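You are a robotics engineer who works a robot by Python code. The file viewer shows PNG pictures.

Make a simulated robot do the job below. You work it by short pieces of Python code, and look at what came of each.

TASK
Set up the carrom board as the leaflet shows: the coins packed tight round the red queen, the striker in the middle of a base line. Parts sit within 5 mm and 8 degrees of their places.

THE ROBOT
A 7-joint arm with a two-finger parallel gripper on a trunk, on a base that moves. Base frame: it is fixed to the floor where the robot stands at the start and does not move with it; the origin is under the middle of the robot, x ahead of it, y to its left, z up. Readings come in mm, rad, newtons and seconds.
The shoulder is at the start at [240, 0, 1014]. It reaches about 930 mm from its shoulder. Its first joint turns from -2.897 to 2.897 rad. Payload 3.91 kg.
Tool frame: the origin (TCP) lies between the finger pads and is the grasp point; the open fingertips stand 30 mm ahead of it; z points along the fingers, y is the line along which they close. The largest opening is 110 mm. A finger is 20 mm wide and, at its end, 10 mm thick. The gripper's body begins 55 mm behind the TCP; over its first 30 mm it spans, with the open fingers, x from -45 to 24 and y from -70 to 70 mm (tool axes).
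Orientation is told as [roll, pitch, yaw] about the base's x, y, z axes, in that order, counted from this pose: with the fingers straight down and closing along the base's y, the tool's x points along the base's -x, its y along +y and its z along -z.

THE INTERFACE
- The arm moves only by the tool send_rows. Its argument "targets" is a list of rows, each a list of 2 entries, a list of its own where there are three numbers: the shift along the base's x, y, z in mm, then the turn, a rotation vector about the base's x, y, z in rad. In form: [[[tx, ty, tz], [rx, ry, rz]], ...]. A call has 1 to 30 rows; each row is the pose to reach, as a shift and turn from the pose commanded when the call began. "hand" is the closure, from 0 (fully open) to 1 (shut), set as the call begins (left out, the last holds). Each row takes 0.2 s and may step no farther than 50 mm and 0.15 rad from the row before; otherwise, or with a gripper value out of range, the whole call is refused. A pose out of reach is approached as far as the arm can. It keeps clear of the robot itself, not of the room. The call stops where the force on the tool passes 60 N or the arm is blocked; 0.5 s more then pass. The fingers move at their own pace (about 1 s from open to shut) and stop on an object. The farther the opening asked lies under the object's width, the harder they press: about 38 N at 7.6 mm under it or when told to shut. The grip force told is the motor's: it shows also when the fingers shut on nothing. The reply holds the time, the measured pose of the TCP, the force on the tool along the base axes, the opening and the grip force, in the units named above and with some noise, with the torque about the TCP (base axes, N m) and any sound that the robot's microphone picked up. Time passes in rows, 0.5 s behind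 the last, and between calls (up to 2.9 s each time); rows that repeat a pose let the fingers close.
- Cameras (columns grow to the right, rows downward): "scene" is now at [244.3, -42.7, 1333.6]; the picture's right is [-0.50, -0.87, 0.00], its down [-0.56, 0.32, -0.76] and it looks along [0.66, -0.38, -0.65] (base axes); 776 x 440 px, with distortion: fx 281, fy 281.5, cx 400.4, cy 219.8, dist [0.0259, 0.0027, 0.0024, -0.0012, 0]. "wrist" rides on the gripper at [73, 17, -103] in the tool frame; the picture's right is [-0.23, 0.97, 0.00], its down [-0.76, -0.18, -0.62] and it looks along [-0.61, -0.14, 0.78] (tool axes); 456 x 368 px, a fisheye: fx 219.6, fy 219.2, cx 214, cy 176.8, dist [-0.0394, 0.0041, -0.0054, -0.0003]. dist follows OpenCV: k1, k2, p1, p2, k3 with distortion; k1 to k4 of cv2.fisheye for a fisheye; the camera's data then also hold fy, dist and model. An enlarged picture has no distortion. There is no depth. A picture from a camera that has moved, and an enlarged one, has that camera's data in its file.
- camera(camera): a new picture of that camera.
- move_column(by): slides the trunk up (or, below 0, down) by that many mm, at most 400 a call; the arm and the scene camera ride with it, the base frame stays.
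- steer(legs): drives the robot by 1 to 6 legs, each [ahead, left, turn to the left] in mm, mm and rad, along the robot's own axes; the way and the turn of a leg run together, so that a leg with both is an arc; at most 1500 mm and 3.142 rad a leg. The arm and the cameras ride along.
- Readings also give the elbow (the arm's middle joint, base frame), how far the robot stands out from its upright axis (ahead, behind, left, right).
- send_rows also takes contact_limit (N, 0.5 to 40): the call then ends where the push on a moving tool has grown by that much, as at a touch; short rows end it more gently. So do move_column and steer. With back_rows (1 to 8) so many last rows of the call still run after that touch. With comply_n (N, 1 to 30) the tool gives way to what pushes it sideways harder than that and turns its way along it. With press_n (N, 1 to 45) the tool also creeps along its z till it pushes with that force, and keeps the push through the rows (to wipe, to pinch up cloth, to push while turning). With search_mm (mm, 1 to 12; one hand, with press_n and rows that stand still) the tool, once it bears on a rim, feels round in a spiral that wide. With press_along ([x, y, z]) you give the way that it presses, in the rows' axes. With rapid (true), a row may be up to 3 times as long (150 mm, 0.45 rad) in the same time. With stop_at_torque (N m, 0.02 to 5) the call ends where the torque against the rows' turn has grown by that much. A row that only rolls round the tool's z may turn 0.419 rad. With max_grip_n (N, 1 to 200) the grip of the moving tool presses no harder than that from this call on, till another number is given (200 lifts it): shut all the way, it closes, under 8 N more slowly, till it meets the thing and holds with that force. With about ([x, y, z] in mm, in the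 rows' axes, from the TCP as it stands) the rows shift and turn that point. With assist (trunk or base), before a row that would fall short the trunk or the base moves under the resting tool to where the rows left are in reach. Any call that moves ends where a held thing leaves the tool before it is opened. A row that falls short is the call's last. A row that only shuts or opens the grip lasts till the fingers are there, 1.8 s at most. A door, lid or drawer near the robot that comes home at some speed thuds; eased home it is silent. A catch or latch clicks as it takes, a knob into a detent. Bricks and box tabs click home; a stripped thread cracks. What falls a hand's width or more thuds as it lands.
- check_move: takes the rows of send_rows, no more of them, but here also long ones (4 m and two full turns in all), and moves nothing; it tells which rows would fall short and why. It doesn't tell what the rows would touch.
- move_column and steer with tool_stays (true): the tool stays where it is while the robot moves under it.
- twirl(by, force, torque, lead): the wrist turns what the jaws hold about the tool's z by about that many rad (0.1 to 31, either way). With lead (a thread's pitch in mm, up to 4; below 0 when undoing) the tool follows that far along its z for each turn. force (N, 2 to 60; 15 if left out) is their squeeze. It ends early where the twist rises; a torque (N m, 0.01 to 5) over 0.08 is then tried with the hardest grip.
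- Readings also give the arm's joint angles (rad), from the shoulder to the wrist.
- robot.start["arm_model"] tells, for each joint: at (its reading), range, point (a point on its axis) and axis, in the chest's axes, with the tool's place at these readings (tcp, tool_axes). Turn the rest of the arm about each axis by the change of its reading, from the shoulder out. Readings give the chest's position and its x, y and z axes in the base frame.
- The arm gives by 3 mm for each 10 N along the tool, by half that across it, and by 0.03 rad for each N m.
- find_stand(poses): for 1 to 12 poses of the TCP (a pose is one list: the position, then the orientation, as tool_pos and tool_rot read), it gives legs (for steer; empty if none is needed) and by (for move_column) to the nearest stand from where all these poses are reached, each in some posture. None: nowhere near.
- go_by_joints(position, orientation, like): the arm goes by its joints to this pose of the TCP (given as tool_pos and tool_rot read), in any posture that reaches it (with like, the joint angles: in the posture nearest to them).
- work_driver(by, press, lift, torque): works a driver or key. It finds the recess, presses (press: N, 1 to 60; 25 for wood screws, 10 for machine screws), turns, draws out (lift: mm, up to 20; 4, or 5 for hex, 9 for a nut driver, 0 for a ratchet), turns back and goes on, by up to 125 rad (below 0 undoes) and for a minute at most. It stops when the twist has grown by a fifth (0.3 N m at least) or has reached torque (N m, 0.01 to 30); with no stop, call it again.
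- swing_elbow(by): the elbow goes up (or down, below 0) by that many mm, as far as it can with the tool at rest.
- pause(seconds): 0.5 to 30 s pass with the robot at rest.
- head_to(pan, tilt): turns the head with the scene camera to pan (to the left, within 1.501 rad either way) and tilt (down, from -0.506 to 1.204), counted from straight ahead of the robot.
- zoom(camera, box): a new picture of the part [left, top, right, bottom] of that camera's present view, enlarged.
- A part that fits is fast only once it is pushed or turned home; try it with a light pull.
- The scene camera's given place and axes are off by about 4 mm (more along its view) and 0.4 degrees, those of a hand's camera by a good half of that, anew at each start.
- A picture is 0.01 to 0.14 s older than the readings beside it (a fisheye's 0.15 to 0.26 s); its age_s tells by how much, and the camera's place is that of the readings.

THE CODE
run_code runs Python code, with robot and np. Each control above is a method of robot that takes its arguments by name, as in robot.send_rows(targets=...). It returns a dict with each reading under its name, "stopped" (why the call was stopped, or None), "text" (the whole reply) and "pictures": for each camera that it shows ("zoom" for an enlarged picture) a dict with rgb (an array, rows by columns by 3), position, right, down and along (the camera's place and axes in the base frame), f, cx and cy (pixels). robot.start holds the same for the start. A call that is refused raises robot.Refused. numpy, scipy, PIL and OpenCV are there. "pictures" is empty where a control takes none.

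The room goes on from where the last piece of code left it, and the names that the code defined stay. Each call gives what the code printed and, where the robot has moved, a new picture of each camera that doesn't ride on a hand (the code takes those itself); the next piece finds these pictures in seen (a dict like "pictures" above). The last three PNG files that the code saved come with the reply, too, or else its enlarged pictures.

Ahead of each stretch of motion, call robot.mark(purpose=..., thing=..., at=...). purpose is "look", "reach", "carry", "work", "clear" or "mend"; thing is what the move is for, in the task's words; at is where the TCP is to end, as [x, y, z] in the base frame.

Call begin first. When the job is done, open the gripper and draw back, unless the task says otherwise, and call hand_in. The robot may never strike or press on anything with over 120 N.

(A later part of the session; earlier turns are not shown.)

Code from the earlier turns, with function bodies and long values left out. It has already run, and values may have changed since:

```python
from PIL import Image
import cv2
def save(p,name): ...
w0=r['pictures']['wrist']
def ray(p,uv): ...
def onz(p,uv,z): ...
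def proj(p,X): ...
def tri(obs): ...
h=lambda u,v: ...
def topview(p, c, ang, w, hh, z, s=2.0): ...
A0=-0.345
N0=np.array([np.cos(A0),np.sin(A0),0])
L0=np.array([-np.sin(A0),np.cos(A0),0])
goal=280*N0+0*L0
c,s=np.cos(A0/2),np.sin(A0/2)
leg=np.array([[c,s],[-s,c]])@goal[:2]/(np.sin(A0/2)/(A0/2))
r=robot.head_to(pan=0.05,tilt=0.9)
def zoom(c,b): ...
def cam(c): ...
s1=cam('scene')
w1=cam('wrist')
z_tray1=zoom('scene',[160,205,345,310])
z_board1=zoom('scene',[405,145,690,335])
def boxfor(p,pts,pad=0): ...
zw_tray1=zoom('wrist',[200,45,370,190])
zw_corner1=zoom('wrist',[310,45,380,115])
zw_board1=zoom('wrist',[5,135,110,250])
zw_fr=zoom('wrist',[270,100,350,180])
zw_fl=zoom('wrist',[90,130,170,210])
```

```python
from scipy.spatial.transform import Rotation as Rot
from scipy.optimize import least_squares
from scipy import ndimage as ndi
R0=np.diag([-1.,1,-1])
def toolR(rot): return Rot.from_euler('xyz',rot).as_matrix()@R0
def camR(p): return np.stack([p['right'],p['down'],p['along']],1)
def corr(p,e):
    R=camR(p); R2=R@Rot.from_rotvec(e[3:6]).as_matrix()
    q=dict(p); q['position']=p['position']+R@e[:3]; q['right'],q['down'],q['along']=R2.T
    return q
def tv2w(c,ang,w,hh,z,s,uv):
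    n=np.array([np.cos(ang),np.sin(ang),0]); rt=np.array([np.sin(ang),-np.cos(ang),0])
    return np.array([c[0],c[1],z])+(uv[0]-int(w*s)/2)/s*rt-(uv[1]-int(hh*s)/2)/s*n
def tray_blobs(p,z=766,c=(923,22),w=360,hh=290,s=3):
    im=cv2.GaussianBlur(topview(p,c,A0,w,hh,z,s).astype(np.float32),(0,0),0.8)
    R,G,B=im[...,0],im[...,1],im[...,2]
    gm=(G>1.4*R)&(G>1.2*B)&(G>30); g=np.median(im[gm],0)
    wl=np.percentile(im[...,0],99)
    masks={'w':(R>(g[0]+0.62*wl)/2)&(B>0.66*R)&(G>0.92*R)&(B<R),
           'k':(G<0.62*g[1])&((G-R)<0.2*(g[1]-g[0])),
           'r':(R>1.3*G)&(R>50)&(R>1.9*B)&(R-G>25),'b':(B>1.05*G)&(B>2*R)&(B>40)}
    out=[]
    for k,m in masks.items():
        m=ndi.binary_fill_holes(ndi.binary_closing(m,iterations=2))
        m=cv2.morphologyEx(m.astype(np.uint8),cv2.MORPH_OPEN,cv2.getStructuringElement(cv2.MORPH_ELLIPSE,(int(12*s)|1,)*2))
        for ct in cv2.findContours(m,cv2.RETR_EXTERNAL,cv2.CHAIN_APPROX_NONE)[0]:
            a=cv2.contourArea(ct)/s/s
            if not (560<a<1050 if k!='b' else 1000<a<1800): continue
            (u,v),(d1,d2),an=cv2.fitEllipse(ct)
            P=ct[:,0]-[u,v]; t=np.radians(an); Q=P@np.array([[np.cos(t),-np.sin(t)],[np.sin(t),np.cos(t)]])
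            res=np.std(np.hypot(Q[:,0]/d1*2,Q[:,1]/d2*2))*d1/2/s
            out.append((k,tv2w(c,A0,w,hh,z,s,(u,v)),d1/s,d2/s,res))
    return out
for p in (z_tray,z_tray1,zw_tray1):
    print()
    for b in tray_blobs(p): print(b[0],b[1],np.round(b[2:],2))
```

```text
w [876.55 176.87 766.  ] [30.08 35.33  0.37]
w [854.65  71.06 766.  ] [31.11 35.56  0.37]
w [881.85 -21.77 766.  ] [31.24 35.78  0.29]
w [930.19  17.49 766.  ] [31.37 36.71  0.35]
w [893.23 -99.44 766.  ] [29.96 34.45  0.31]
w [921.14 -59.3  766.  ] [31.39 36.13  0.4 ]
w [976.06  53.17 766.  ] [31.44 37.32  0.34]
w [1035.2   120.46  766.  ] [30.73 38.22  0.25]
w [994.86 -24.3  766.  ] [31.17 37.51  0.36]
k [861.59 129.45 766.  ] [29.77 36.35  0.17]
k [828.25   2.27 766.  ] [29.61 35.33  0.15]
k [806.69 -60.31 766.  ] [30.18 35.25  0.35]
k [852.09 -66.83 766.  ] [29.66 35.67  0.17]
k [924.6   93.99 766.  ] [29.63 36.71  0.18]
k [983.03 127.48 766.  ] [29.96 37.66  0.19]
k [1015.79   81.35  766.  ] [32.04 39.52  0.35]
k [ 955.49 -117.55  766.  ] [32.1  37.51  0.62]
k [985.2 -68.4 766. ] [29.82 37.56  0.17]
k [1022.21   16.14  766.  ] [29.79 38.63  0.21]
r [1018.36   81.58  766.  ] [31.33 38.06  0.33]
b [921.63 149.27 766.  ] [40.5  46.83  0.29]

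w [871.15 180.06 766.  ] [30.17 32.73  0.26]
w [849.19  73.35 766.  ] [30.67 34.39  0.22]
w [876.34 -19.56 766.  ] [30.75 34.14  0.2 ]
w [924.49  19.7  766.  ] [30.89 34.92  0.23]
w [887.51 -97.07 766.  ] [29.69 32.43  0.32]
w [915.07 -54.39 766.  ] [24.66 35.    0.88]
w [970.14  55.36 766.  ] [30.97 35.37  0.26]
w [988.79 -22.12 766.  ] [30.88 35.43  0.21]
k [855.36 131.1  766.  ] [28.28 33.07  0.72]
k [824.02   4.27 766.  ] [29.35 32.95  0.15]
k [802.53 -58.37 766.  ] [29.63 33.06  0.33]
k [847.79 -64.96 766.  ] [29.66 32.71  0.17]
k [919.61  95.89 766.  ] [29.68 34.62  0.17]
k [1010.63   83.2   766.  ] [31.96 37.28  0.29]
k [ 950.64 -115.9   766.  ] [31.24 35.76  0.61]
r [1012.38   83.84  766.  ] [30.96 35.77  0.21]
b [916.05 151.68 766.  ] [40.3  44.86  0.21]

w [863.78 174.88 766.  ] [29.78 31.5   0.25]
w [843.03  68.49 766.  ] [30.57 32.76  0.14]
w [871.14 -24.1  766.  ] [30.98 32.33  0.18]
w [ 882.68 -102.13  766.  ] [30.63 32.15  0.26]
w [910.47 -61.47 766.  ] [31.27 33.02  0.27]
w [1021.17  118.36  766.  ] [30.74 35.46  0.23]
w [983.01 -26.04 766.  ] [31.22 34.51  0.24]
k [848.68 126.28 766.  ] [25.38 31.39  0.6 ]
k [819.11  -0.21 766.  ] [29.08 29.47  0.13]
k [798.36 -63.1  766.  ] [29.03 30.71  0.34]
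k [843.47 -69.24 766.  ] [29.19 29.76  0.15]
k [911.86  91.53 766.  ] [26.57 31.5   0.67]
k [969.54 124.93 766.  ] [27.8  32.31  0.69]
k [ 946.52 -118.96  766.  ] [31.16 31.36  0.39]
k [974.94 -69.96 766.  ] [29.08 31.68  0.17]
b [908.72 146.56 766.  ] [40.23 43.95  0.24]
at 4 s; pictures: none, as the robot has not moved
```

```python
def sample(p,X,img=None):
    uv=proj(p,X.reshape(-1,3)); im=p['rgb'].astype(float) if img is None else img
    o=np.stack([ndi.map_coordinates(im[...,k],[uv[:,1],uv[:,0]],order=1,cval=np.nan) for k in range(3)],-1)
    return o.reshape(X.shape[:-1]+(3,))
def fit_coin(p,c,kind,heff=5.5,span=4.0,dbg=False):
    # centre of the coin's outline on the plane of its mid height (coin on the green tray)
    c=np.array(c,float); r0=20.3 if kind=='b' else 15.0
    for it in range(3):
        v=c-p['position']; sh=v[:2]/-v[2]*heff/2
        th=np.linspace(0,2*np.pi,96,endpoint=False); U=np.stack([np.cos(th),np.sin(th)],1)
        off=np.tanh(2.5*(U@sh)/max(np.linalg.norm(sh),1e-6))[:,None]*sh
        sp=span if it==0 else 2.5
        t=np.arange(-sp,sp+.01,0.1)
        P=c[:2]+off[:,None,:]+U[:,None,:]*(r0+t)[None,:,None]
        S=sample(p,np.concatenate([P,np.full(P.shape[:2]+(1,),c[2])],-1))
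        m={'w':-S[...,0],'k':S[...,1]-S[...,0],'r':-S[...,0],'b':-S[...,2]}[kind]
        ok=~np.isnan(m).any(1); m=np.nan_to_num(m)
        m=ndi.gaussian_filter1d(m,0.7,axis=0,mode='wrap')
        g=ndi.gaussian_filter1d(m,3,axis=1,order=1,mode='nearest'); i=g.argmax(1)
        o=S[np.arange(96),np.minimum(i+14,len(t)-1)]
        ok&=(i>3)&(i<len(t)-4)&(o[:,1]>1.25*o[:,0])&(o[:,1]>1.1*o[:,2])
        if ok.sum()<25: return None
        A=np.c_[U,np.ones(96)][ok]; y=t[i][ok]
        f=least_squares(lambda x:A@x-y,[0,0,0],loss='cauchy',f_scale=0.3)
        c[:2]+=f.x[:2]
    inl=np.abs(f.fun)<0.6
    return c,r0+f.x[2],inl.sum()/96,np.std(f.fun[inl])
init=[(b[0],b[1]) for b in tray_blobs(z_tray)]
init=[b for b in init if not(b[0]=='k' and np.linalg.norm(b[1][:2]-[1016,81])<8)]
print(len(init))
cobs=[]
for vi,(p,d) in enumerate([(z_tray,[0,0,0]),(z_tray1,[-5.3,2.2,0]),(zw_tray1,[-11,-2.3,0])]):
    for i,(k,c) in enumerate(init):
        f=fit_coin(p,c+d,k)
        if f and f[2]>0.7:
            cobs.append((vi,p,i,proj(p,f[0])[0])); print(vi,i,k,f[0]-c,np.round(f[1:],2))
def red_dot(p,X,rad=12):
    X=np.array(X,float)
    for it in range(3):
        im=topview(p,X,0,44,44,X[2],4).astype(float)
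        w=im[...,1]; u,v=np.meshgrid(np.arange(176),np.arange(176)); rr=np.hypot(u-88,v-88)/4
        m=(im[...,0]>1.6*im[...,1])&(im[...,0]>70)&(rr<(21 if it==0 else rad))
        lab,n=ndi.label(m)
        if n==0: return None
        m=lab==(np.bincount(lab.ravel())[1:].argmax()+1)
        X=tv2w(X,0,44,44,X[2],4,(u[m].mean(),v[m].mean()))
    return X,m.sum()/16
def dots(x,y,z,th,a,b):
    L=np.array([[0,0],[a,b],[a,-b],[-a,b],[-a,-b],[b,a],[-b,a],[b,-a],[-b,-a]])
    return np.c_[L@np.array([[np.cos(th),np.sin(th)],[-np.sin(th),np.cos(th)]])+[x,y],np.full(9,z)]
dobs=[]
for vi,(p,uv) in enumerate([(z_board,(341,192)),(z_board1,None),(zw_board1,(807-456,254))]):
    c=onz(p,[uv],776)[0] if uv else np.array([821,-572.5,776])
    for i,X in enumerate(dots(*c,A0-0.003,160,124.5)):
        f=red_dot(p,X,17 if i==0 else 10)
        if f:
            print(vi,i,f[0],f[0]-X,f[1])
            if f[1]>170: dobs.append((vi,p,i,proj(p,f[0])[0]))
```

```text
20
0 0 w [-2.49  0.07  0.  ] [15.79  0.8   0.24]
0 1 w [-1.48  0.08  0.  ] [15.58  0.86  0.16]
0 2 w [-1.41  0.23  0.  ] [15.6   0.93  0.15]
0 3 w [-1.4   0.15  0.  ] [15.67  0.91  0.2 ]
0 5 w [-1.45  0.29  0.  ] [15.65  0.89  0.17]
0 6 w [-1.45  0.09  0.  ] [15.73  0.88  0.23]
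0 7 w [-1.57  0.14  0.  ] [15.8   0.85  0.33]
0 8 w [-1.44  0.27  0.  ] [15.72  0.93  0.23]
0 9 k [ 0.02 -0.07  0.  ] [15.49  0.78  0.23]
0 10 k [ 0.16 -0.08  0.  ] [15.25  0.94  0.23]
0 11 k [0.43 0.28 0.  ] [15.15  0.92  0.2 ]
0 12 k [ 0.15 -0.05  0.  ] [15.34  0.94  0.26]
0 13 k [ 0.11 -0.09  0.  ] [15.43  0.98  0.23]
0 14 k [ 0.07 -0.06  0.  ] [15.5   0.95  0.27]
0 15 k [0.86 1.07 0.  ] [15.41  0.83  0.23]
0 16 k [-0.01 -0.02  0.  ] [15.47  0.94  0.24]
0 17 k [-0.28  0.05  0.  ] [15.41  0.89  0.33]
0 18 r [-0.86  0.2   0.  ] [15.76  0.71  0.23]
1 0 w [-7.35  2.09  0.  ] [15.55  0.74  0.13]
1 1 w [-6.29  2.08  0.  ] [15.43  0.83  0.09]
1 2 w [-6.29  2.16  0.  ] [15.41  0.92  0.09]
1 3 w [-6.59  2.12  0.  ] [15.49  0.88  0.09]
1 6 w [-6.92  2.04  0.  ] [15.53  0.89  0.11]
1 8 w [-6.99  2.15  0.  ] [15.52  0.94  0.15]
1 9 k [-4.55  1.99  0.  ] [15.23  0.89  0.18]
1 10 k [-4.28  1.92  0.  ] [15.07  0.99  0.18]
1 11 k [-3.98  2.23  0.  ] [15.    0.92  0.17]
1 12 k [-4.35  1.78  0.  ] [15.06  0.98  0.19]
1 13 k [-5.02  1.88  0.  ] [15.28  1.    0.19]
1 15 k [-4.27  3.    0.  ] [15.18  0.84  0.17]
2 0 w [-14.33  -3.25   0.  ] [15.3   0.73  0.11]
2 1 w [-12.09  -2.71   0.  ] [15.2   0.89  0.11]
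2 2 w [-11.33  -2.11   0.  ] [15.21  0.82  0.17]
2 4 w [-11.39  -2.35   0.  ] [15.13  0.84  0.16]
2 5 w [-11.41  -1.88   0.  ] [15.26  0.9   0.15]
2 7 w [-15.23  -2.26   0.  ] [15.4   0.75  0.18]
2 8 w [-12.63  -1.63   0.  ] [15.35  0.9   0.18]
2 9 k [-10.78  -3.     0.  ] [14.93  0.94  0.2 ]
2 10 k [-9.08 -2.7   0.  ] [14.73  1.    0.23]
2 11 k [-8.14 -2.28  0.  ] [14.8   0.93  0.18]
2 12 k [-8.61 -2.63  0.  ] [14.87  0.98  0.23]
2 13 k [-11.38  -2.78   0.  ] [15.02  1.    0.2 ]
2 14 k [-12.62  -2.79   0.  ] [15.01  0.97  0.22]
2 15 k [-8.76 -0.42  0.  ] [14.9   0.89  0.3 ]
2 16 k [-10.47  -1.69   0.  ] [14.92  0.97  0.23]
0 0 [ 825.59 -574.37  776.  ] [0.45 0.61 0.  ] 713.0625
0 1 [1020.78 -512.83  776.  ] [ 2.77 -0.33  0.  ] 208.0
0 2 [ 933.93 -745.32  776.  ] [0.84 1.25 0.  ] 202.0625
0 3 [ 717.21 -403.28  776.  ] [0.02 0.09 0.  ] 215.9375
0 4 [ 631.64 -635.56  776.  ] [-0.63  1.89  0.  ] 206.5625
0 5 [ 999.49 -467.28  776.  ] [ 2.75 -0.26  0.  ] 208.0
0 6 [ 763.26 -382.1   776.  ] [0.6 0.  0. ] 215.625
0 7 [ 887.83 -766.2   776.  ] [0.22 1.64 0.  ] 202.375
0 8 [ 652.95 -680.89  776.  ] [-0.59  2.04  0.  ] 205.9375
1 0 [ 821.51 -572.53  776.  ] [ 0.51 -0.03  0.  ] 716.8125
1 1 [1015.63 -510.75  776.  ] [ 1.76 -0.73  0.  ] 211.1875
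1 2 [ 929.34 -743.22  776.  ] [0.39 0.88 0.  ] 207.0
1 3 [ 713.44 -401.49  776.  ] [ 0.39 -0.59  0.  ] 219.9375
1 4 [ 628.36 -634.03  776.  ] [0.23 0.94 0.  ] 209.1875
1 5 [ 994.32 -465.13  776.  ] [ 1.72 -0.58  0.  ] 212.125
1 6 [ 759.22 -380.24  776.  ] [ 0.7 -0.6  0. ] 219.6875
1 7 [ 883.51 -764.15  776.  ] [0.04 1.21 0.  ] 207.625
1 8 [ 649.64 -679.29  776.  ] [0.24 1.17 0.  ] 208.625
2 0 [ 821.84 -578.03  776.  ] [-0.91 -0.65  0.  ] 689.75
2 3 [ 712.35 -406.88  776.  ] [-2.45 -1.09  0.  ] 196.875
2 4 [ 629.14 -641.55  776.  ] [-0.75 -1.69  0.  ] 175.0625
2 6 [ 757.85 -385.22  776.  ] [-2.43 -0.7   0.  ] 204.5625
2 7 [ 885.65 -770.89  776.  ] [ 0.43 -0.64  0.  ] 197.4375
2 8 [ 650.8 -687.   776. ] [-0.35 -1.66  0.  ] 177.875
at 4 s; pictures: none, as the robot has not moved
```

```python
T1=np.array([769.15,-62.0,1007.85]); R1=toolR([0.002,0,-0.349])
tips=np.array([[10,-55,30],[-10,-55,30],[10,55,30],[-10,55,30]],float)
TW=T1+tips@R1.T
print(R1.T@(w1['position']-T1), toolR(robot.start['tool_rot']).T@(w0['position']-robot.start['tool_pos']))
print(np.round(R1.T@camR(w1),4).tolist()); print(np.round(toolR(robot.start['tool_rot']).T@camR(w0),4).tolist())
zs=[]
for k in (0,2):
    uv=proj(s1,TW[k:k+2]).mean(0); p=zoom('scene',[uv[0]-35,uv[1]-20,uv[0]+35,uv[1]+20]); zs.append(p); print(proj(p,TW[k:k+2]))
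Image.fromarray(np.clip(np.vstack([p['rgb'] for p in zs])*1.6,0,255).astype(np.uint8)).save('a.png')
print(proj(zw_fl,TW[:2]),h(553,262),h(662,463),proj(zw_fr,TW[2:]),h(214,302),h(212,523))
```

```text
[  73.18   17.21 -103.32] [  75.18   17.57 -102.59]
[[-0.2267, -0.7607, -0.6083], [0.9739, -0.1757, -0.1433], [0.0021, -0.6251, 0.7806]]
[[-0.2277, -0.7625, -0.6055], [0.9738, -0.1785, -0.1413], [-0.0002, -0.6219, 0.7831]]
[[367.03 285.04]
 [406.02 158.04]]
[[354.04 283.43]
 [417.73 158.07]]
[[293.72 116.62]
 [348.33 220.2 ]] [276.25 130.75] [330.75 231.25] [[101.25 142.61]
 [101.07 255.62]] [106.75 150.75] [105.75 261.25]
at 4 s; pictures: a.png
```

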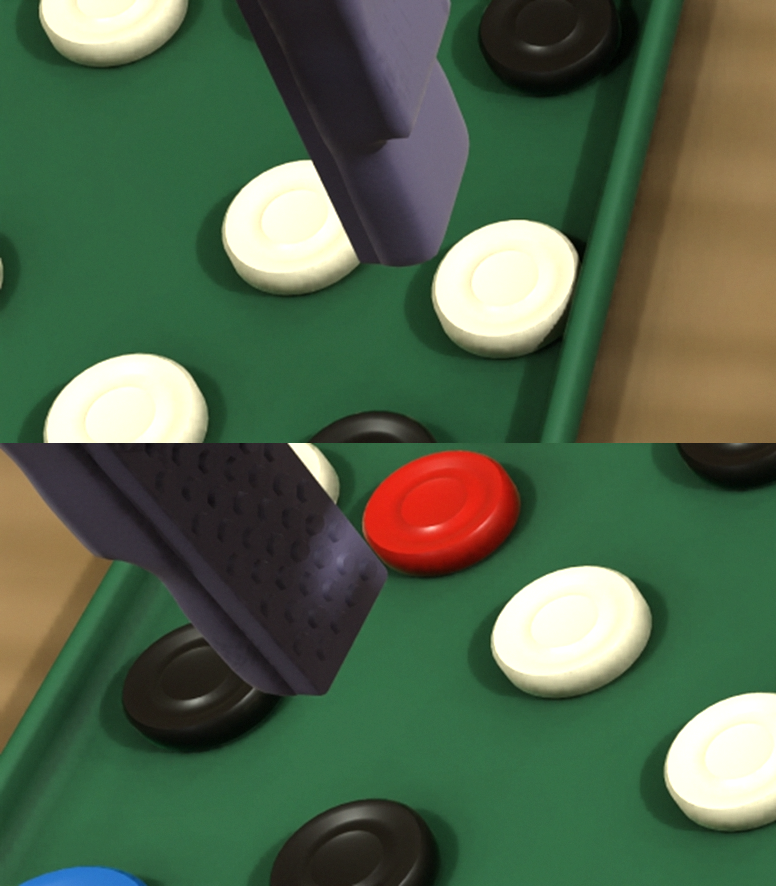

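```python
fobs=[('w',zw_fl,0,h(553,262)),('w',zw_fl,1,h(662,463)),('w',zw_fr,2,h(214,302)),('w',zw_fr,3,h(212,523)),
      ('s',zs[0],0,np.array([361,263])),('s',zs[1],2,np.array([323,253])),('s',zs[1],3,np.array([387,131]))]
def unpack(x):
    return dict(es=x[:6],ew=x[6:12],b=x[12:18],zc=x[18],tz=x[19],tw=x[20],dT=x[21:24],C=x[24:64].reshape(20,2),ev=x[64:70])
def resid(x):
    u=unpack(x); out=[]
    def P(vi,p): return corr(p,u['es']+u['ev']) if vi==0 else corr(p,u['es']) if vi==1 else corr(p,u['ew'])
    def mm(p,X,uv): return (proj(p,X)[0]-uv)*((X-p['position'])@p['along'])/p['f']
    D=dots(*u['b'])
    for vi,p,i,uv in cobs: out+=list(mm(P(vi,p),np.r_[u['C'][i],u['zc']],uv)/0.3)
    for vi,p,i,uv in dobs: out+=list(mm(P(vi,p),D[i],uv)/0.2)
    for c,p,i,uv in fobs:
        t=tips[i]*[u['tw']/10,1,u['tz']/30]
        out+=list(mm(corr(p,u['es'] if c=='s' else u['ew']),T1+u['dT']+R1@t,uv)/0.3)
    out+=list(u['es']/[3,3,6,.006,.006,.006])+list(u['ew']/[2,2,3.5,.004,.004,.004])+[(u['tz']-30)/1.5,(u['tw']-10)/.5]+list(u['dT']/.3)+list(u['ev']/[.5,.5,.3,.0005,.0005,.0005])
    return np.array(out)
x0=np.r_[np.zeros(12),821,-573,776,A0,160,124.5,766,30,10,0,0,0,np.array([c[:2]+[-7,0] for k,c in init]).ravel(),np.zeros(6)]
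f=least_squares(resid,x0,loss='soft_l1',x_scale='jac'); U=unpack(f.x); SD=unpack(np.sqrt(np.diag(np.linalg.inv(f.jac.T@f.jac))))
for k in U:
    if k!='C': print(k,np.round(U[k],4).tolist(),np.round(SD[k],4).tolist())
print(np.std(f.fun),f.fun[-37:])
```

```text
Traceback (most recent call last):
  File "code13", line 19, in <module>
    f=least_squares(resid,x0,loss='soft_l1',x_scale='jac'); U=unpack(f.x); SD=unpack(np.sqrt(np.diag(np.linalg.inv(f.jac.T@f.jac))))
                                                                                                     ~~~~~~~~~~~~~^^^^^^^^^^^^^^^
numpy.linalg.LinAlgError: Singular matrix
at 4 s; pictures: none, as the robot has not moved
```

```python
SD=unpack(np.sqrt(np.diag(np.linalg.inv(f.jac.T@f.jac+1e-6*np.eye(70)))))
for k in U:
    if k!='C': print(k,np.round(U[k],4).tolist(),np.round(SD[k],4).tolist())
print(np.std(f.fun),f.fun[-37:])
ES,EW=U['es'].copy(),U['ew'].copy()
Image.fromarray(topview(corr(zw_corner1,EW),(885,160),A0,130,130,U['zc'],6)).save('a.png')
zc1=zoom('scene',[160,250,230,308])
Image.fromarray(zc1['rgb']).save('b.png')
Image.fromarray(zoom('scene',[275,245,335,310])['rgb']).save('c.png')
```

```text
es [-2.7941, 0.5078, 7.7509, -0.0034, 0.0033, -0.0087] [0.944, 1.0129, 1.7072, 0.0006, 0.0013, 0.0014]
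ew [1.4903, -1.773, 3.6893, 0.0007, -0.0017, -0.0002] [0.3878, 0.9487, 1.2297, 0.0007, 0.0012, 0.0014]
b [820.3899, -567.1878, 778.6117, -0.3414, 157.4983, 122.4484] [1.0688, 1.5367, 1.3787, 0.0018, 0.4455, 0.3482]
zc 768.5233 1.3541
tz 29.4455 1.4219
tw 9.5689 0.1367
dT [-0.0473, -0.0024, 0.0208] [0.3011, 0.2976, 0.2998]
ev [-0.3126, 0.0086, 0.239, 0.0001, -0.0001, -0.0003] [0.4022, 0.3342, 0.4011, 0.0004, 0.0004, 0.0003]
0.43971969240245534 [ 0.13 -0.44  0.4  -0.28 -1.77  0.36 -1.48  0.56 -2.73 -0.17 -0.17 -0.03 -0.3  -0.02 -0.93  0.17  1.29 -0.57  0.55 -1.45  0.75 -0.89  1.05  0.17
 -0.42 -0.05 -0.37 -0.86 -0.16 -0.01  0.07 -0.63  0.02  0.8   0.27 -0.29 -0.51]
at 4 s; pictures: a.png, b.png, c.png
```

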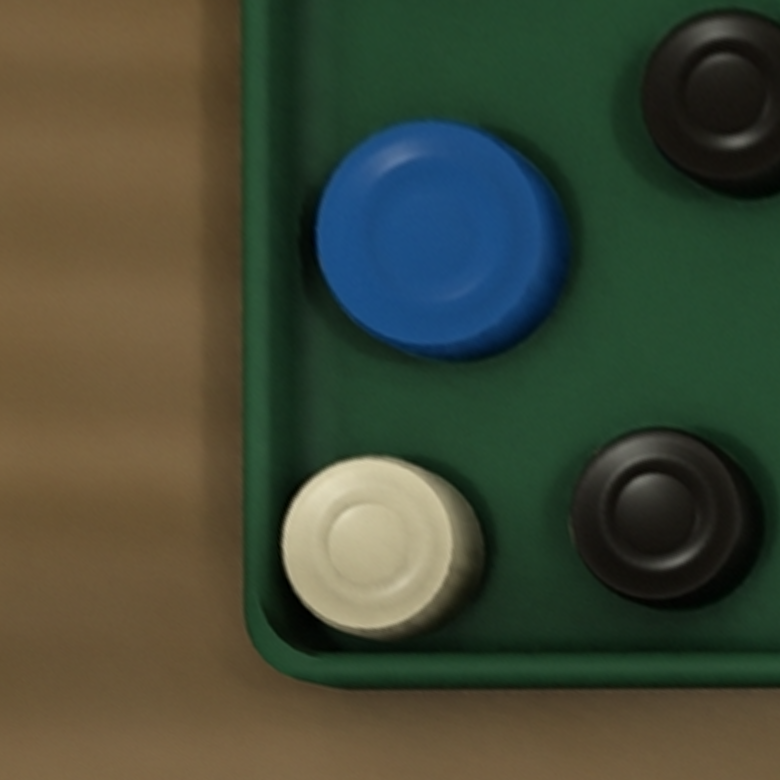

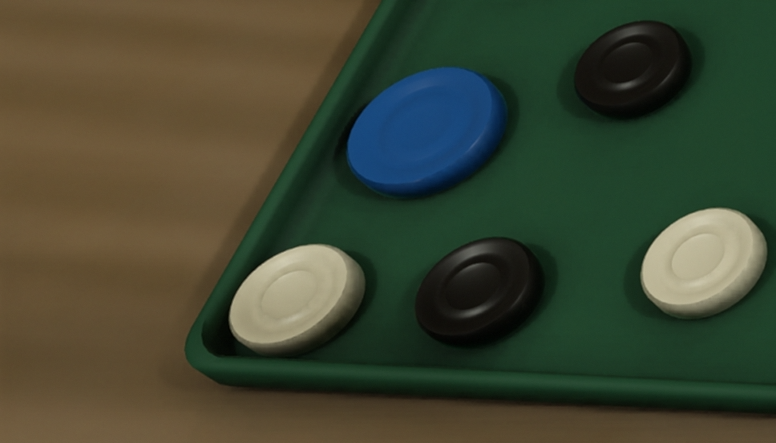

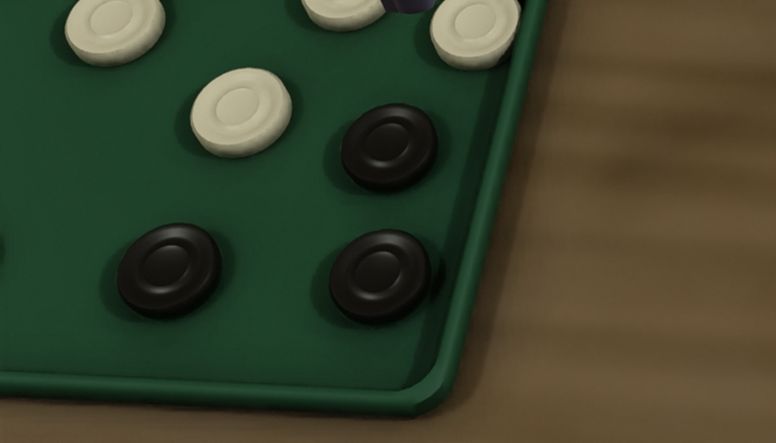

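```python
TH=U['b'][3]; BC=U['b'][:3].copy()
NN=np.array([np.cos(TH),np.sin(TH),0]); LL=np.array([-np.sin(TH),np.cos(TH),0]); ZZ=np.array([0,0,1.])
nl=lambda X:np.array(X)@np.stack([NN,LL,ZZ],1)
kinds=[k for k,c in init]; CO=np.c_[U['C'],np.full(20,U['zc'])]
for p in (corr(zw_tray1,EW),corr(z_tray1,ES)):
    for b in tray_blobs(p,z=U['zc']):
        if b[0]=='b': print(b); CO[19]=b[1]
for i in range(20): print(i,kinds[i],CO[i],nl(CO[i]))
# leaflet corners
zl=corr(z_leaf,ES); s1c=corr(s1,ES)
print('top right',nl(tri([(zl,np.array([627,36])),(s1c,np.array([313.5,73]))])[0]))
print('bottom',nl(onz(zl,[[185,418],[677,371]],762)))
im=topview(corr(zw_tray1,EW),860*NN+330*LL,TH,340,280,772,3)
for i in range(20):
    q=nl(CO[i]); cv2.putText(im,str(i),(int(510-(q[1]-330)*3)-10,int(420-(q[0]-860)*3)+8),0,0.8,(255,0,255),2)
Image.fromarray(im).save('a.png')
# leaflet, rectified
a,b=onz(zl,[[185,418],[677,371]],762); t=tri([(zl,np.array([627,36])),(s1c,np.array([313.5,73]))])[0]
ex=(b-a)/np.linalg.norm(b-a); ey=t-b; ey-=ex*(ey@ex); ey/=np.linalg.norm(ey)
u,v=np.meshgrid(np.arange(1400),np.arange(800))
X=a+(u/7)[...,None]*ex+((800-v)/7)[...,None]*ey
Image.fromarray(np.nan_to_num(np.clip(sample(corr(z_l2,ES),X)*1.5,0,255)).astype(np.uint8)).save('b.png')
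```

```text
('b', array([905.92, 143.52, 768.52]), 39.43939717610677, 43.022705078125, np.float64(0.21956352476739627))
('b', array([906.28, 143.54, 768.52]), 39.370384216308594, 43.387491861979164, np.float64(0.21615193721809953))
0 w [860.47 170.07 768.52] [753.88 448.32 768.52]
1 w [841.16  66.97 768.52] [770.2  344.71 768.52]
2 w [868.49 -23.46 768.52] [826.23 268.64 768.52]
3 w [914.96  14.96 768.52] [857.15 320.41 768.52]
4 w [879.49 -99.9  768.52] [862.18 200.29 768.52]
5 w [906.9  -60.02 768.52] [874.66 247.05 768.52]
6 w [958.9   49.79 768.52] [886.9  367.93 768.52]
7 w [1014.96  115.51  768.52] [917.72 448.63 768.52]
8 w [977.89 -25.56 768.52] [930.02 303.29 768.52]
9 k [849.1  123.82 768.52] [758.66 400.93 768.52]
10 k [818.03  -0.41 768.52] [770.96 273.47 768.52]
11 k [797.81 -61.34 768.52] [772.31 209.29 768.52]
12 k [841.81 -67.99 768.52] [816.   217.75 768.52]
13 k [910.3   89.28 768.52] [827.88 388.87 768.52]
14 k [966.34 122.01 768.52] [869.74 438.48 768.52]
15 k [ 943.11 -115.93  768.52] [927.5  206.49 768.52]
16 k [970.5  -68.9  768.52] [937.57 259.98 768.52]
17 k [1005.11   13.79  768.52] [942.5  349.48 768.52]
18 r [1000.09   77.66  768.52] [916.38 407.99 768.52]
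19 b [906.28 143.54 768.52] [805.93 438.66 768.52]
top right [1150.91  219.53 1023.13]
bottom [[1006.6   640.25  762.  ]
 [1003.72  219.28  762.  ]]
at 4 s; pictures: a.png, b.png
```

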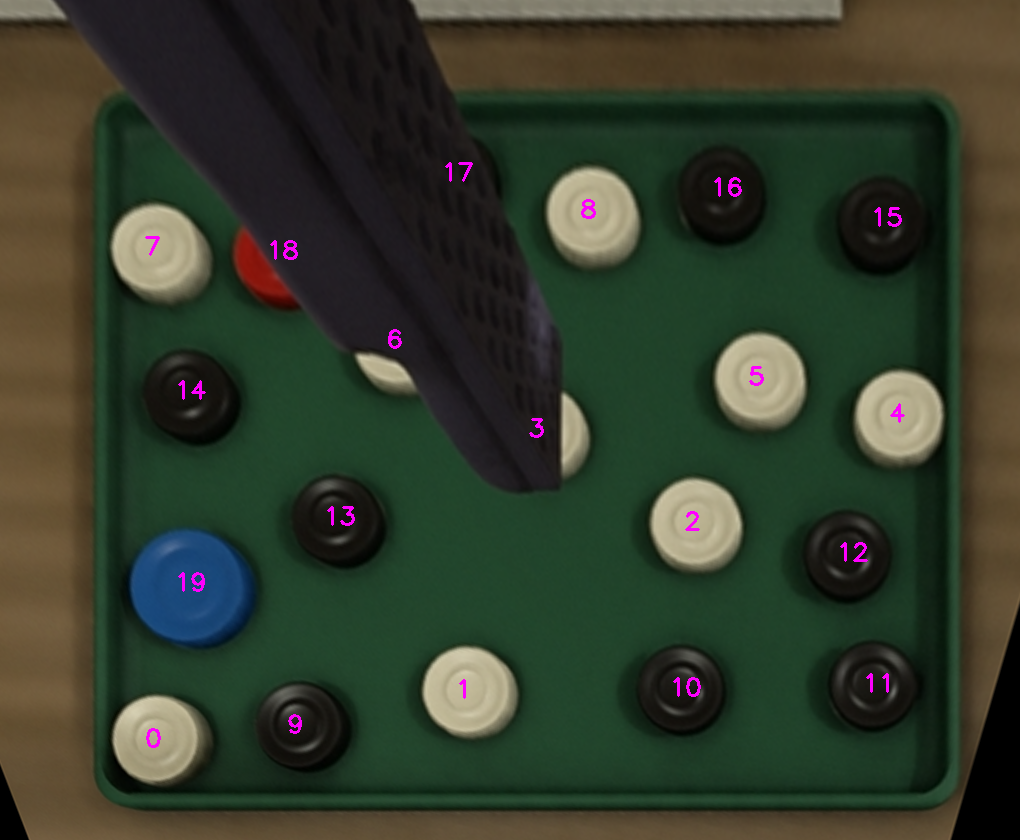

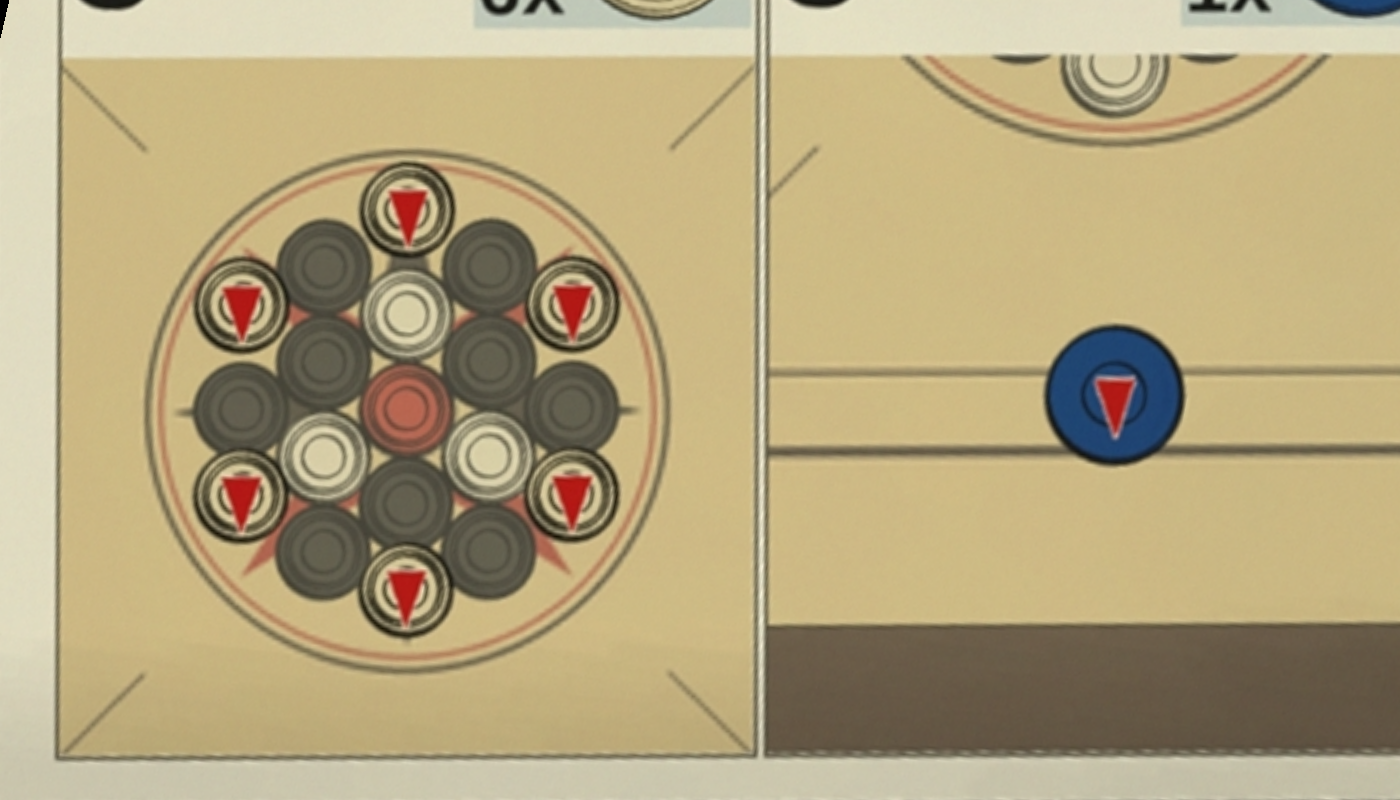

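```python
PITCH=30.5
fv=lambda deg:np.cos(np.radians(deg))*NN+np.sin(np.radians(deg))*LL
# kind, phi, radius factor, outward direction for the fingers, needs push
slots=[('r',0,0,None,0),('w',0,1,0,0),('k',300,1,270,0),('k',60,1,90,0),('w',240,1,210,0),('w',120,1,150,0),('k',180,1,180,1)]
slots+=[('k',a,3**.5,a,0) for a in (330,270,210,30,150,90)]+[('w',a,2,a,1) for a in (300,240,0,60,120,180)]
RIM=(735.7,964,185,463.5)
def clearance(i,psi,off,left,w=38):
    c=nl(CO[i])[:2]; a=np.radians(psi); fx=np.array([np.cos(a),np.sin(a)]); fy=np.array([-np.sin(a),np.cos(a)])
    xs,ys=np.meshgrid(np.linspace(-10,10,11)+off,np.r_[np.linspace(15,w/2+10,6),-np.linspace(15,w/2+10,6)])
    P=c+xs.reshape(-1,1)*fx+ys.reshape(-1,1)*fy
    m=min(P[:,0].min()-RIM[0],RIM[1]-P[:,0].max(),P[:,1].min()-RIM[2],RIM[3]-P[:,1].max())
    for j in left:
        if j!=i: m=min(m,np.linalg.norm(P-nl(CO[j])[:2],axis=1).min()-(20 if j==19 else 15))
    return m
def options(k,left):
    kind,phi,rf,out,push=slots[k]; res=[]
    pl=[(None,0)] if out is None else [(ps,sg) for sg in (1,-1) for ps in [((out+(0 if sg==1 else 180))+180)%360-180] if abs(ps)<=90]
    for ps,sg in pl:
        off=sg*(4 if push else 3)
        for i in left:
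            if kinds[i]!=kind or i==0: continue
            for pp in range(-90,91,10):
                cl=clearance(i,pp,off,left)
                res.append((-min(cl,9)*10+abs(pp-(ps or 0))*0.15+abs(pp)*0.1,i,pp,ps,off,cl))
    return res
best=None; rng=np.random.default_rng(0)
for trial in range(8):
    left=set(range(20)); plan=[]; prev=0; tot=0; bias=rng.normal(0,8 if trial else 0,20)
    for k in range(18):
        o=min(options(k,left),key=lambda o:o[0]+abs(o[2]-prev)*0.15+bias[o[1]]); tot+=o[0]+abs(o[2]-prev)*0.15
        plan.append(o[1:]); left.remove(o[1]); prev=o[3] or 0
    if best is None or tot<best[0]: best=(tot,plan)
plan=best[1]
for k,o in enumerate(plan): print(k,slots[k],o)
def pose_row(pos,psi,fromp,fromR):
    Rt=toolR([0,0,TH+np.radians(psi)])
    return [list(map(float,pos-fromp)),list(map(float,Rot.from_matrix(Rt@fromR.T).as_rotvec()))]
for psi in (90,-90):
    print(robot.check_move(targets=[pose_row(CO[7]+[0,0,27],psi,T1,R1),pose_row(CO[4]+[0,0,27],psi,T1,R1),pose_row(BC+60*fv(330)+[0,0,30],psi,T1,R1),pose_row(BC+158*fv(180)+[0,0,30],psi,T1,R1)])['text'])
```

```text
0 ('r', 0, 0, None, 0) (18, 60, None, 0, np.float64(10.905009357967874))
1 ('w', 0, 1, 0, 0) (1, 0, 0, 3, np.float64(12.601285565449679))
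2 ('k', 300, 1, 270, 0) (13, -20, -90, 3, np.float64(12.328409071689173))
3 ('k', 60, 1, 90, 0) (15, -90, -90, -3, np.float64(7.500867835625854))
4 ('w', 240, 1, 210, 0) (3, 0, 30, -3, np.float64(13.974500738998604))
5 ('w', 120, 1, 150, 0) (6, 0, -30, -3, np.float64(26.749434637566388))
6 ('k', 180, 1, 180, 1) (10, 0, 0, -4, np.float64(20.18514252676539))
7 ('k', 330, 1.7320508075688772, 330, 0) (9, -20, -30, 3, np.float64(4.51469616448485))
8 ('k', 270, 1.7320508075688772, 270, 0) (14, 70, 90, -3, np.float64(7.772893642890196))
9 ('k', 210, 1.7320508075688772, 210, 0) (12, 50, 30, -3, np.float64(4.15119526903689))
10 ('k', 30, 1.7320508075688772, 30, 0) (11, 70, 30, 3, np.float64(6.965382187891805))
11 ('k', 150, 1.7320508075688772, 150, 0) (17, -10, -30, -3, np.float64(3.6736722268595585))
12 ('k', 90, 1.7320508075688772, 90, 0) (16, -40, -90, -3, np.float64(2.428231880545468))
13 ('w', 300, 2, 300, 1) (5, -70, -60, 4, np.float64(10.700364838240134))
14 ('w', 240, 2, 240, 1) (8, 0, 60, -4, np.float64(27.980263856042257))
15 ('w', 0, 2, 0, 1) (2, 0, 0, 4, np.float64(30.057578746209742))
16 ('w', 60, 2, 60, 1) (4, 90, 60, 4, np.float64(9.293834536345656))
17 ('w', 120, 2, 120, 1) (7, 90, -60, -4, np.float64(8.867455884757817))
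would fall short: row 4 (row 4: joint 2, 7 at its end (1 is at the shoulder); short by 87.0 mm and 0.017 rad; another posture of the arm reaches the last pose; with assist the robot looks for a place from which the rows are in reach)
every row is in reach
at 4 s; pictures: scene
```

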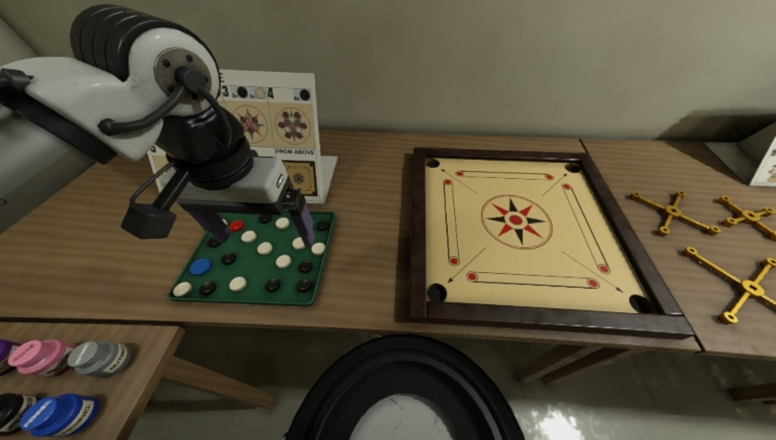

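```python
order=[18,1,13,15,8,2,10,9,16,17,12,11,14,5,6,3,4,7]
left=set(range(20)); plan=[]; prev=0
for k,i in enumerate(order):
    o=min([o for o in options(k,left) if o[1]==i and o[3]!=90],key=lambda o:o[0]+abs(o[2]-prev)*0.1)
    plan.append(o[1:]); left.remove(i); prev=o[3] or 0; print(k,slots[k],o[1:])

from scipy.spatial.transform import Slerp
class S: pass
S.pos=T1.copy(); S.R=R1.copy(); S.log=[]
def Rpsi(psi): return toolR([0,0,TH+np.radians(psi)])
def hand_for(w): return float(np.clip(1-w/110,0,1))
def send(poses,**kw):
    rows=[[list(map(float,p-S.pos)),list(map(float,Rot.from_matrix(R@S.R.T).as_rotvec()))] for p,R in poses]
    r=robot.send_rows(targets=rows,**kw); S.r=r
    if r['stopped']: S.pos=np.array(r['tool_pos'],float); S.R=toolR(r['tool_rot'])
    else: S.pos=np.array(poses[-1][0],float); S.R=poses[-1][1]
    S.log.append((S.pos.copy(),r['text']))
    return r
def brief(r,tag=''):
    print(tag,'t',r['t'],'pos',np.array(r['tool_pos']),'err',np.array(r['tool_pos'])-S.pos,'rot',np.round(np.array(r['tool_rot'])-[0,0,TH],3).tolist(),'F',np.array(r['contact_force']),'w',r['grip_width'],r['finger_force'],'stop',r['stopped'],[l for l in r['text'].split('\n') if 'sound' in l or 'heard' in l or 'short' in l])
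def path(pts,Rend,rad=45,vmax=47,acc=14,vend=4,turn=(0.08,0.88)):
    # rounded polyline from the commanded pose, eased in and out; the hand turns on the way
    pts=[S.pos]+[np.array(p,float) for p in pts]; D=[pts[0]]
    for k in range(1,len(pts)-1):
        a,b,c=pts[k-1:k+2]; la,lc=np.linalg.norm(a-b),np.linalg.norm(c-b)
        p0=b+(a-b)/la*min(rad,la*.5); p2=b+(c-b)/lc*min(rad,lc*.5)
        D+=[(1-t)**2*p0+2*t*(1-t)*b+t*t*p2 for t in np.linspace(0,1,12)]
    D=np.array(D+[pts[-1]]); s=np.r_[0,np.cumsum(np.linalg.norm(np.diff(D,axis=0),axis=1))]; L=s[-1]
    rv=Rot.from_matrix(Rend@S.R.T).as_rotvec()
    for n in range(1,31):
        k=np.arange(n); v=np.minimum(np.minimum(acc*(k+.6),vend+acc*(n-1-k)),vmax)
        if v.sum()<L: continue
        q=np.cumsum(v)/v.sum(); w=np.clip((q-turn[0])/(turn[1]-turn[0]),0,1)
        if np.diff(np.r_[0,w]).max()*np.linalg.norm(rv)<0.147: break
    else: raise ValueError('too long')
    return [(np.array([np.interp(x*L,s,D[:,j]) for j in range(3)]),Rot.from_rotvec(rv*y).as_matrix()@S.R) for x,y in zip(q,w)]
def at(p,z): return np.array([p[0],p[1],z],float)
def mark(pur,thing,p): robot.mark(purpose=pur,thing=thing,at=[float(x) for x in p])
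ZG=796.0
mark('reach','red queen',at(CO[18],ZG))
r=send(path([at(CO[18],880),at(CO[18],822)],Rpsi(70),turn=(0,0.9)),hand=hand_for(39),max_grip_n=12); brief(r); print(r['text'])
def wzoom(X,half=45):
    w=corr(cam('wrist'),EW); X=np.array(X,float)
    return zoom('wrist',boxfor(w,[X+half*fv(a) for a in range(0,360,30)]))
zq=wzoom(CO[18],60); wq=cam('wrist')
Image.fromarray(zq['rgb']).resize((912,912),Image.LANCZOS).save('a.png')
for i in (18,7,14,6): 
    print(i,CO[i],fit_coin(corr(zq,EW),CO[i],kinds[i]),fit_coin(corr(wq,EW),CO[i],kinds[i]))
```

```text
0 ('r', 0, 0, None, 0) (18, 60, None, 0, np.float64(10.905009357967874))
1 ('w', 0, 1, 0, 0) (1, 0, 0, 3, np.float64(12.601285565449679))
2 ('k', 300, 1, 270, 0) (13, -20, -90, 3, np.float64(12.328409071689173))
3 ('k', 60, 1, 90, 0) (15, -90, -90, -3, np.float64(7.500867835625854))
4 ('w', 240, 1, 210, 0) (8, -60, 30, -3, np.float64(5.365527146293516))
5 ('w', 120, 1, 150, 0) (2, -40, -30, -3, np.float64(9.367891043394096))
6 ('k', 180, 1, 180, 1) (10, 0, 0, -4, np.float64(20.18514252676539))
7 ('k', 330, 1.7320508075688772, 330, 0) (9, -20, -30, 3, np.float64(4.51469616448485))
8 ('k', 270, 1.7320508075688772, 270, 0) (16, 0, -90, 3, np.float64(13.431383663287875))
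9 ('k', 210, 1.7320508075688772, 210, 0) (17, 0, 30, -3, np.float64(14.501647610983127))
10 ('k', 30, 1.7320508075688772, 30, 0) (12, 30, 30, 3, np.float64(4.135877000744529))
11 ('k', 150, 1.7320508075688772, 150, 0) (11, -90, -30, -3, np.float64(7.610609193962773))
12 ('k', 90, 1.7320508075688772, 90, 0) (14, 70, -90, -3, np.float64(7.772893642890196))
13 ('w', 300, 2, 300, 1) (5, -70, -60, 4, np.float64(10.700364838240134))
14 ('w', 240, 2, 240, 1) (6, 0, 60, -4, np.float64(9.315129473405719))
15 ('w', 0, 2, 0, 1) (3, 0, 0, 4, np.float64(76.12180299339369))
16 ('w', 60, 2, 60, 1) (4, 90, 60, 4, np.float64(9.293834536345656))
17 ('w', 120, 2, 120, 1) (7, 90, -60, -4, np.float64(8.867455884757817))
 t 7.4 pos [998.8  78.7 821.7] err [-1.29  1.04 -0.3 ] rot [-0.005, -0.001, 1.221] F [ 0.1 -0.2  0.2] w 68.3 0.0 stop None []
t: 7.4
tool_pos: [998.8, 78.7, 821.7]
tool_rot: [-0.005, -0.001, 0.88]
contact_force: [0.1, -0.2, 0.2]
wrist_torque: [0.02, -0.04, 0.02]
grip_width: 68.3
finger_force: 0.0
joint angles: [-1.56, 1.7, 1.674, 1.506, -1.709, -1.471, -1.162]
elbow: [643.2, 143.3, 1054.4]
joints allow a turn about the tool's z of: [4.014, -1.92]
trunk travel left (down, up): [-530.0, 153.0]
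robot x, y, heading: [259.2, -94.3, -0.346]
stands out: [696.0, 340.0, 463.0, 340.0]
chest position: [391.3, -143.1, 1013.1]
chest axes: [[0.9396, -0.3423, 0.0], [0.3423, 0.9396, 0.0], [0.0, 0.0, 1.0]]
head pan, tilt: [0.052, 0.901]
18 [1000.09   77.66  768.52] (array([999.33,  79.5 , 768.52]), np.float64(14.832333122857802), np.float64(0.7708333333333334), np.float64(0.16277519208678173)) (array([999.3 ,  78.69, 768.52]), np.float64(14.85610862526943), np.float64(0.5625), np.float64(0.15088311147850897))
7 [1014.96  115.51  768.52] (array([1014.68,  117.36,  768.52]), np.float64(14.91421358159767), np.float64(0.8854166666666666), np.float64(0.09312317281234835)) (array([1014.89,  116.57,  768.52]), np.float64(14.669509320430643), np.float64(0.9270833333333334), np.float64(0.2605716052019402))
14 [966.34 122.01 768.52] (array([968.13, 125.41, 768.52]), np.float64(16.24701571653448), np.float64(0.3229166666666667), np.float64(0.2128250939140032)) (array([966.92, 123.41, 768.52]), np.float64(14.950421696907004), np.float64(0.4895833333333333), np.float64(0.2507417307876622))
6 [958.9   49.79 768.52] (array([958.55,  51.83, 768.52]), np.float64(14.693632822963473), np.float64(1.0), np.float64(0.24935457504541858)) (array([958.62,  51.33, 768.52]), np.float64(14.673479603718159), np.float64(1.0), np.float64(0.17070498411005605))
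at 8 s; pictures: scene, a.png
```

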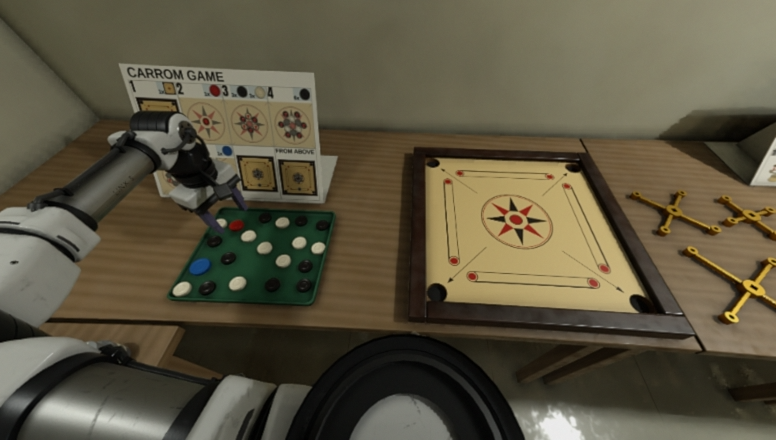

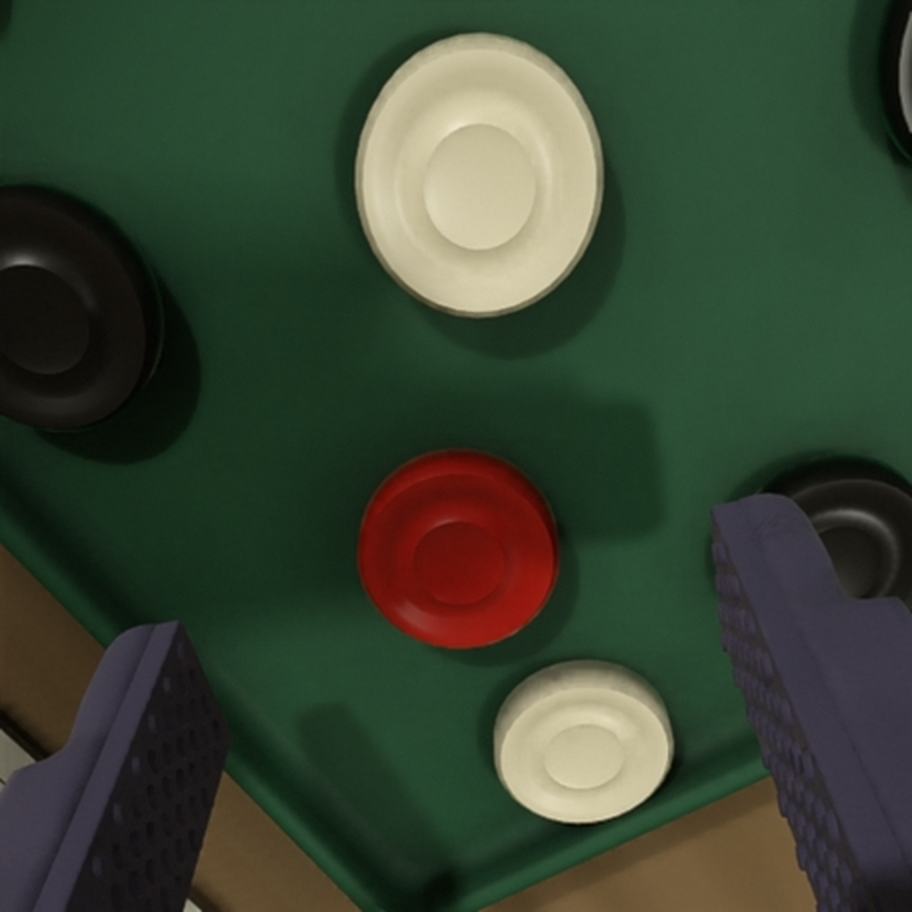

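```python
print(zq['position'],wq['position'],zq['along'].tolist(),wq['along'].tolist())
for k in range(3):
    rr=robot.camera(camera='wrist'); w=rr['pictures']['wrist']; print(w['position'],w['along'].tolist(),list(rr.keys()))
Image.fromarray(np.hstack([wq['rgb'],w['rgb']])).resize((1824,736),Image.LANCZOS).save('a.png')
rr=robot.check_move(targets=[[[0,0,0],[0,0,0]]]); print(rr.keys(),rr['text'])
```

```text
[939.   33.5 926.1] [939.2  33.4 926. ] [0.498, 0.3744, -0.7822] [0.4975, 0.3744, -0.7825]
[939.   33.6 926.1] [0.4985, 0.3744, -0.7819] ['stopped', 'text', 'taken', 'pictures']
[939.   33.6 926.1] [0.4985, 0.3744, -0.7819] ['stopped', 'text', 'taken', 'pictures']
[939.   33.6 926.1] [0.4985, 0.3744, -0.7819] ['stopped', 'text', 'taken', 'pictures']
dict_keys(['stopped', 'text', 'every row is in reach', 'pictures']) every row is in reach
at 9 s; pictures: scene, a.png
```

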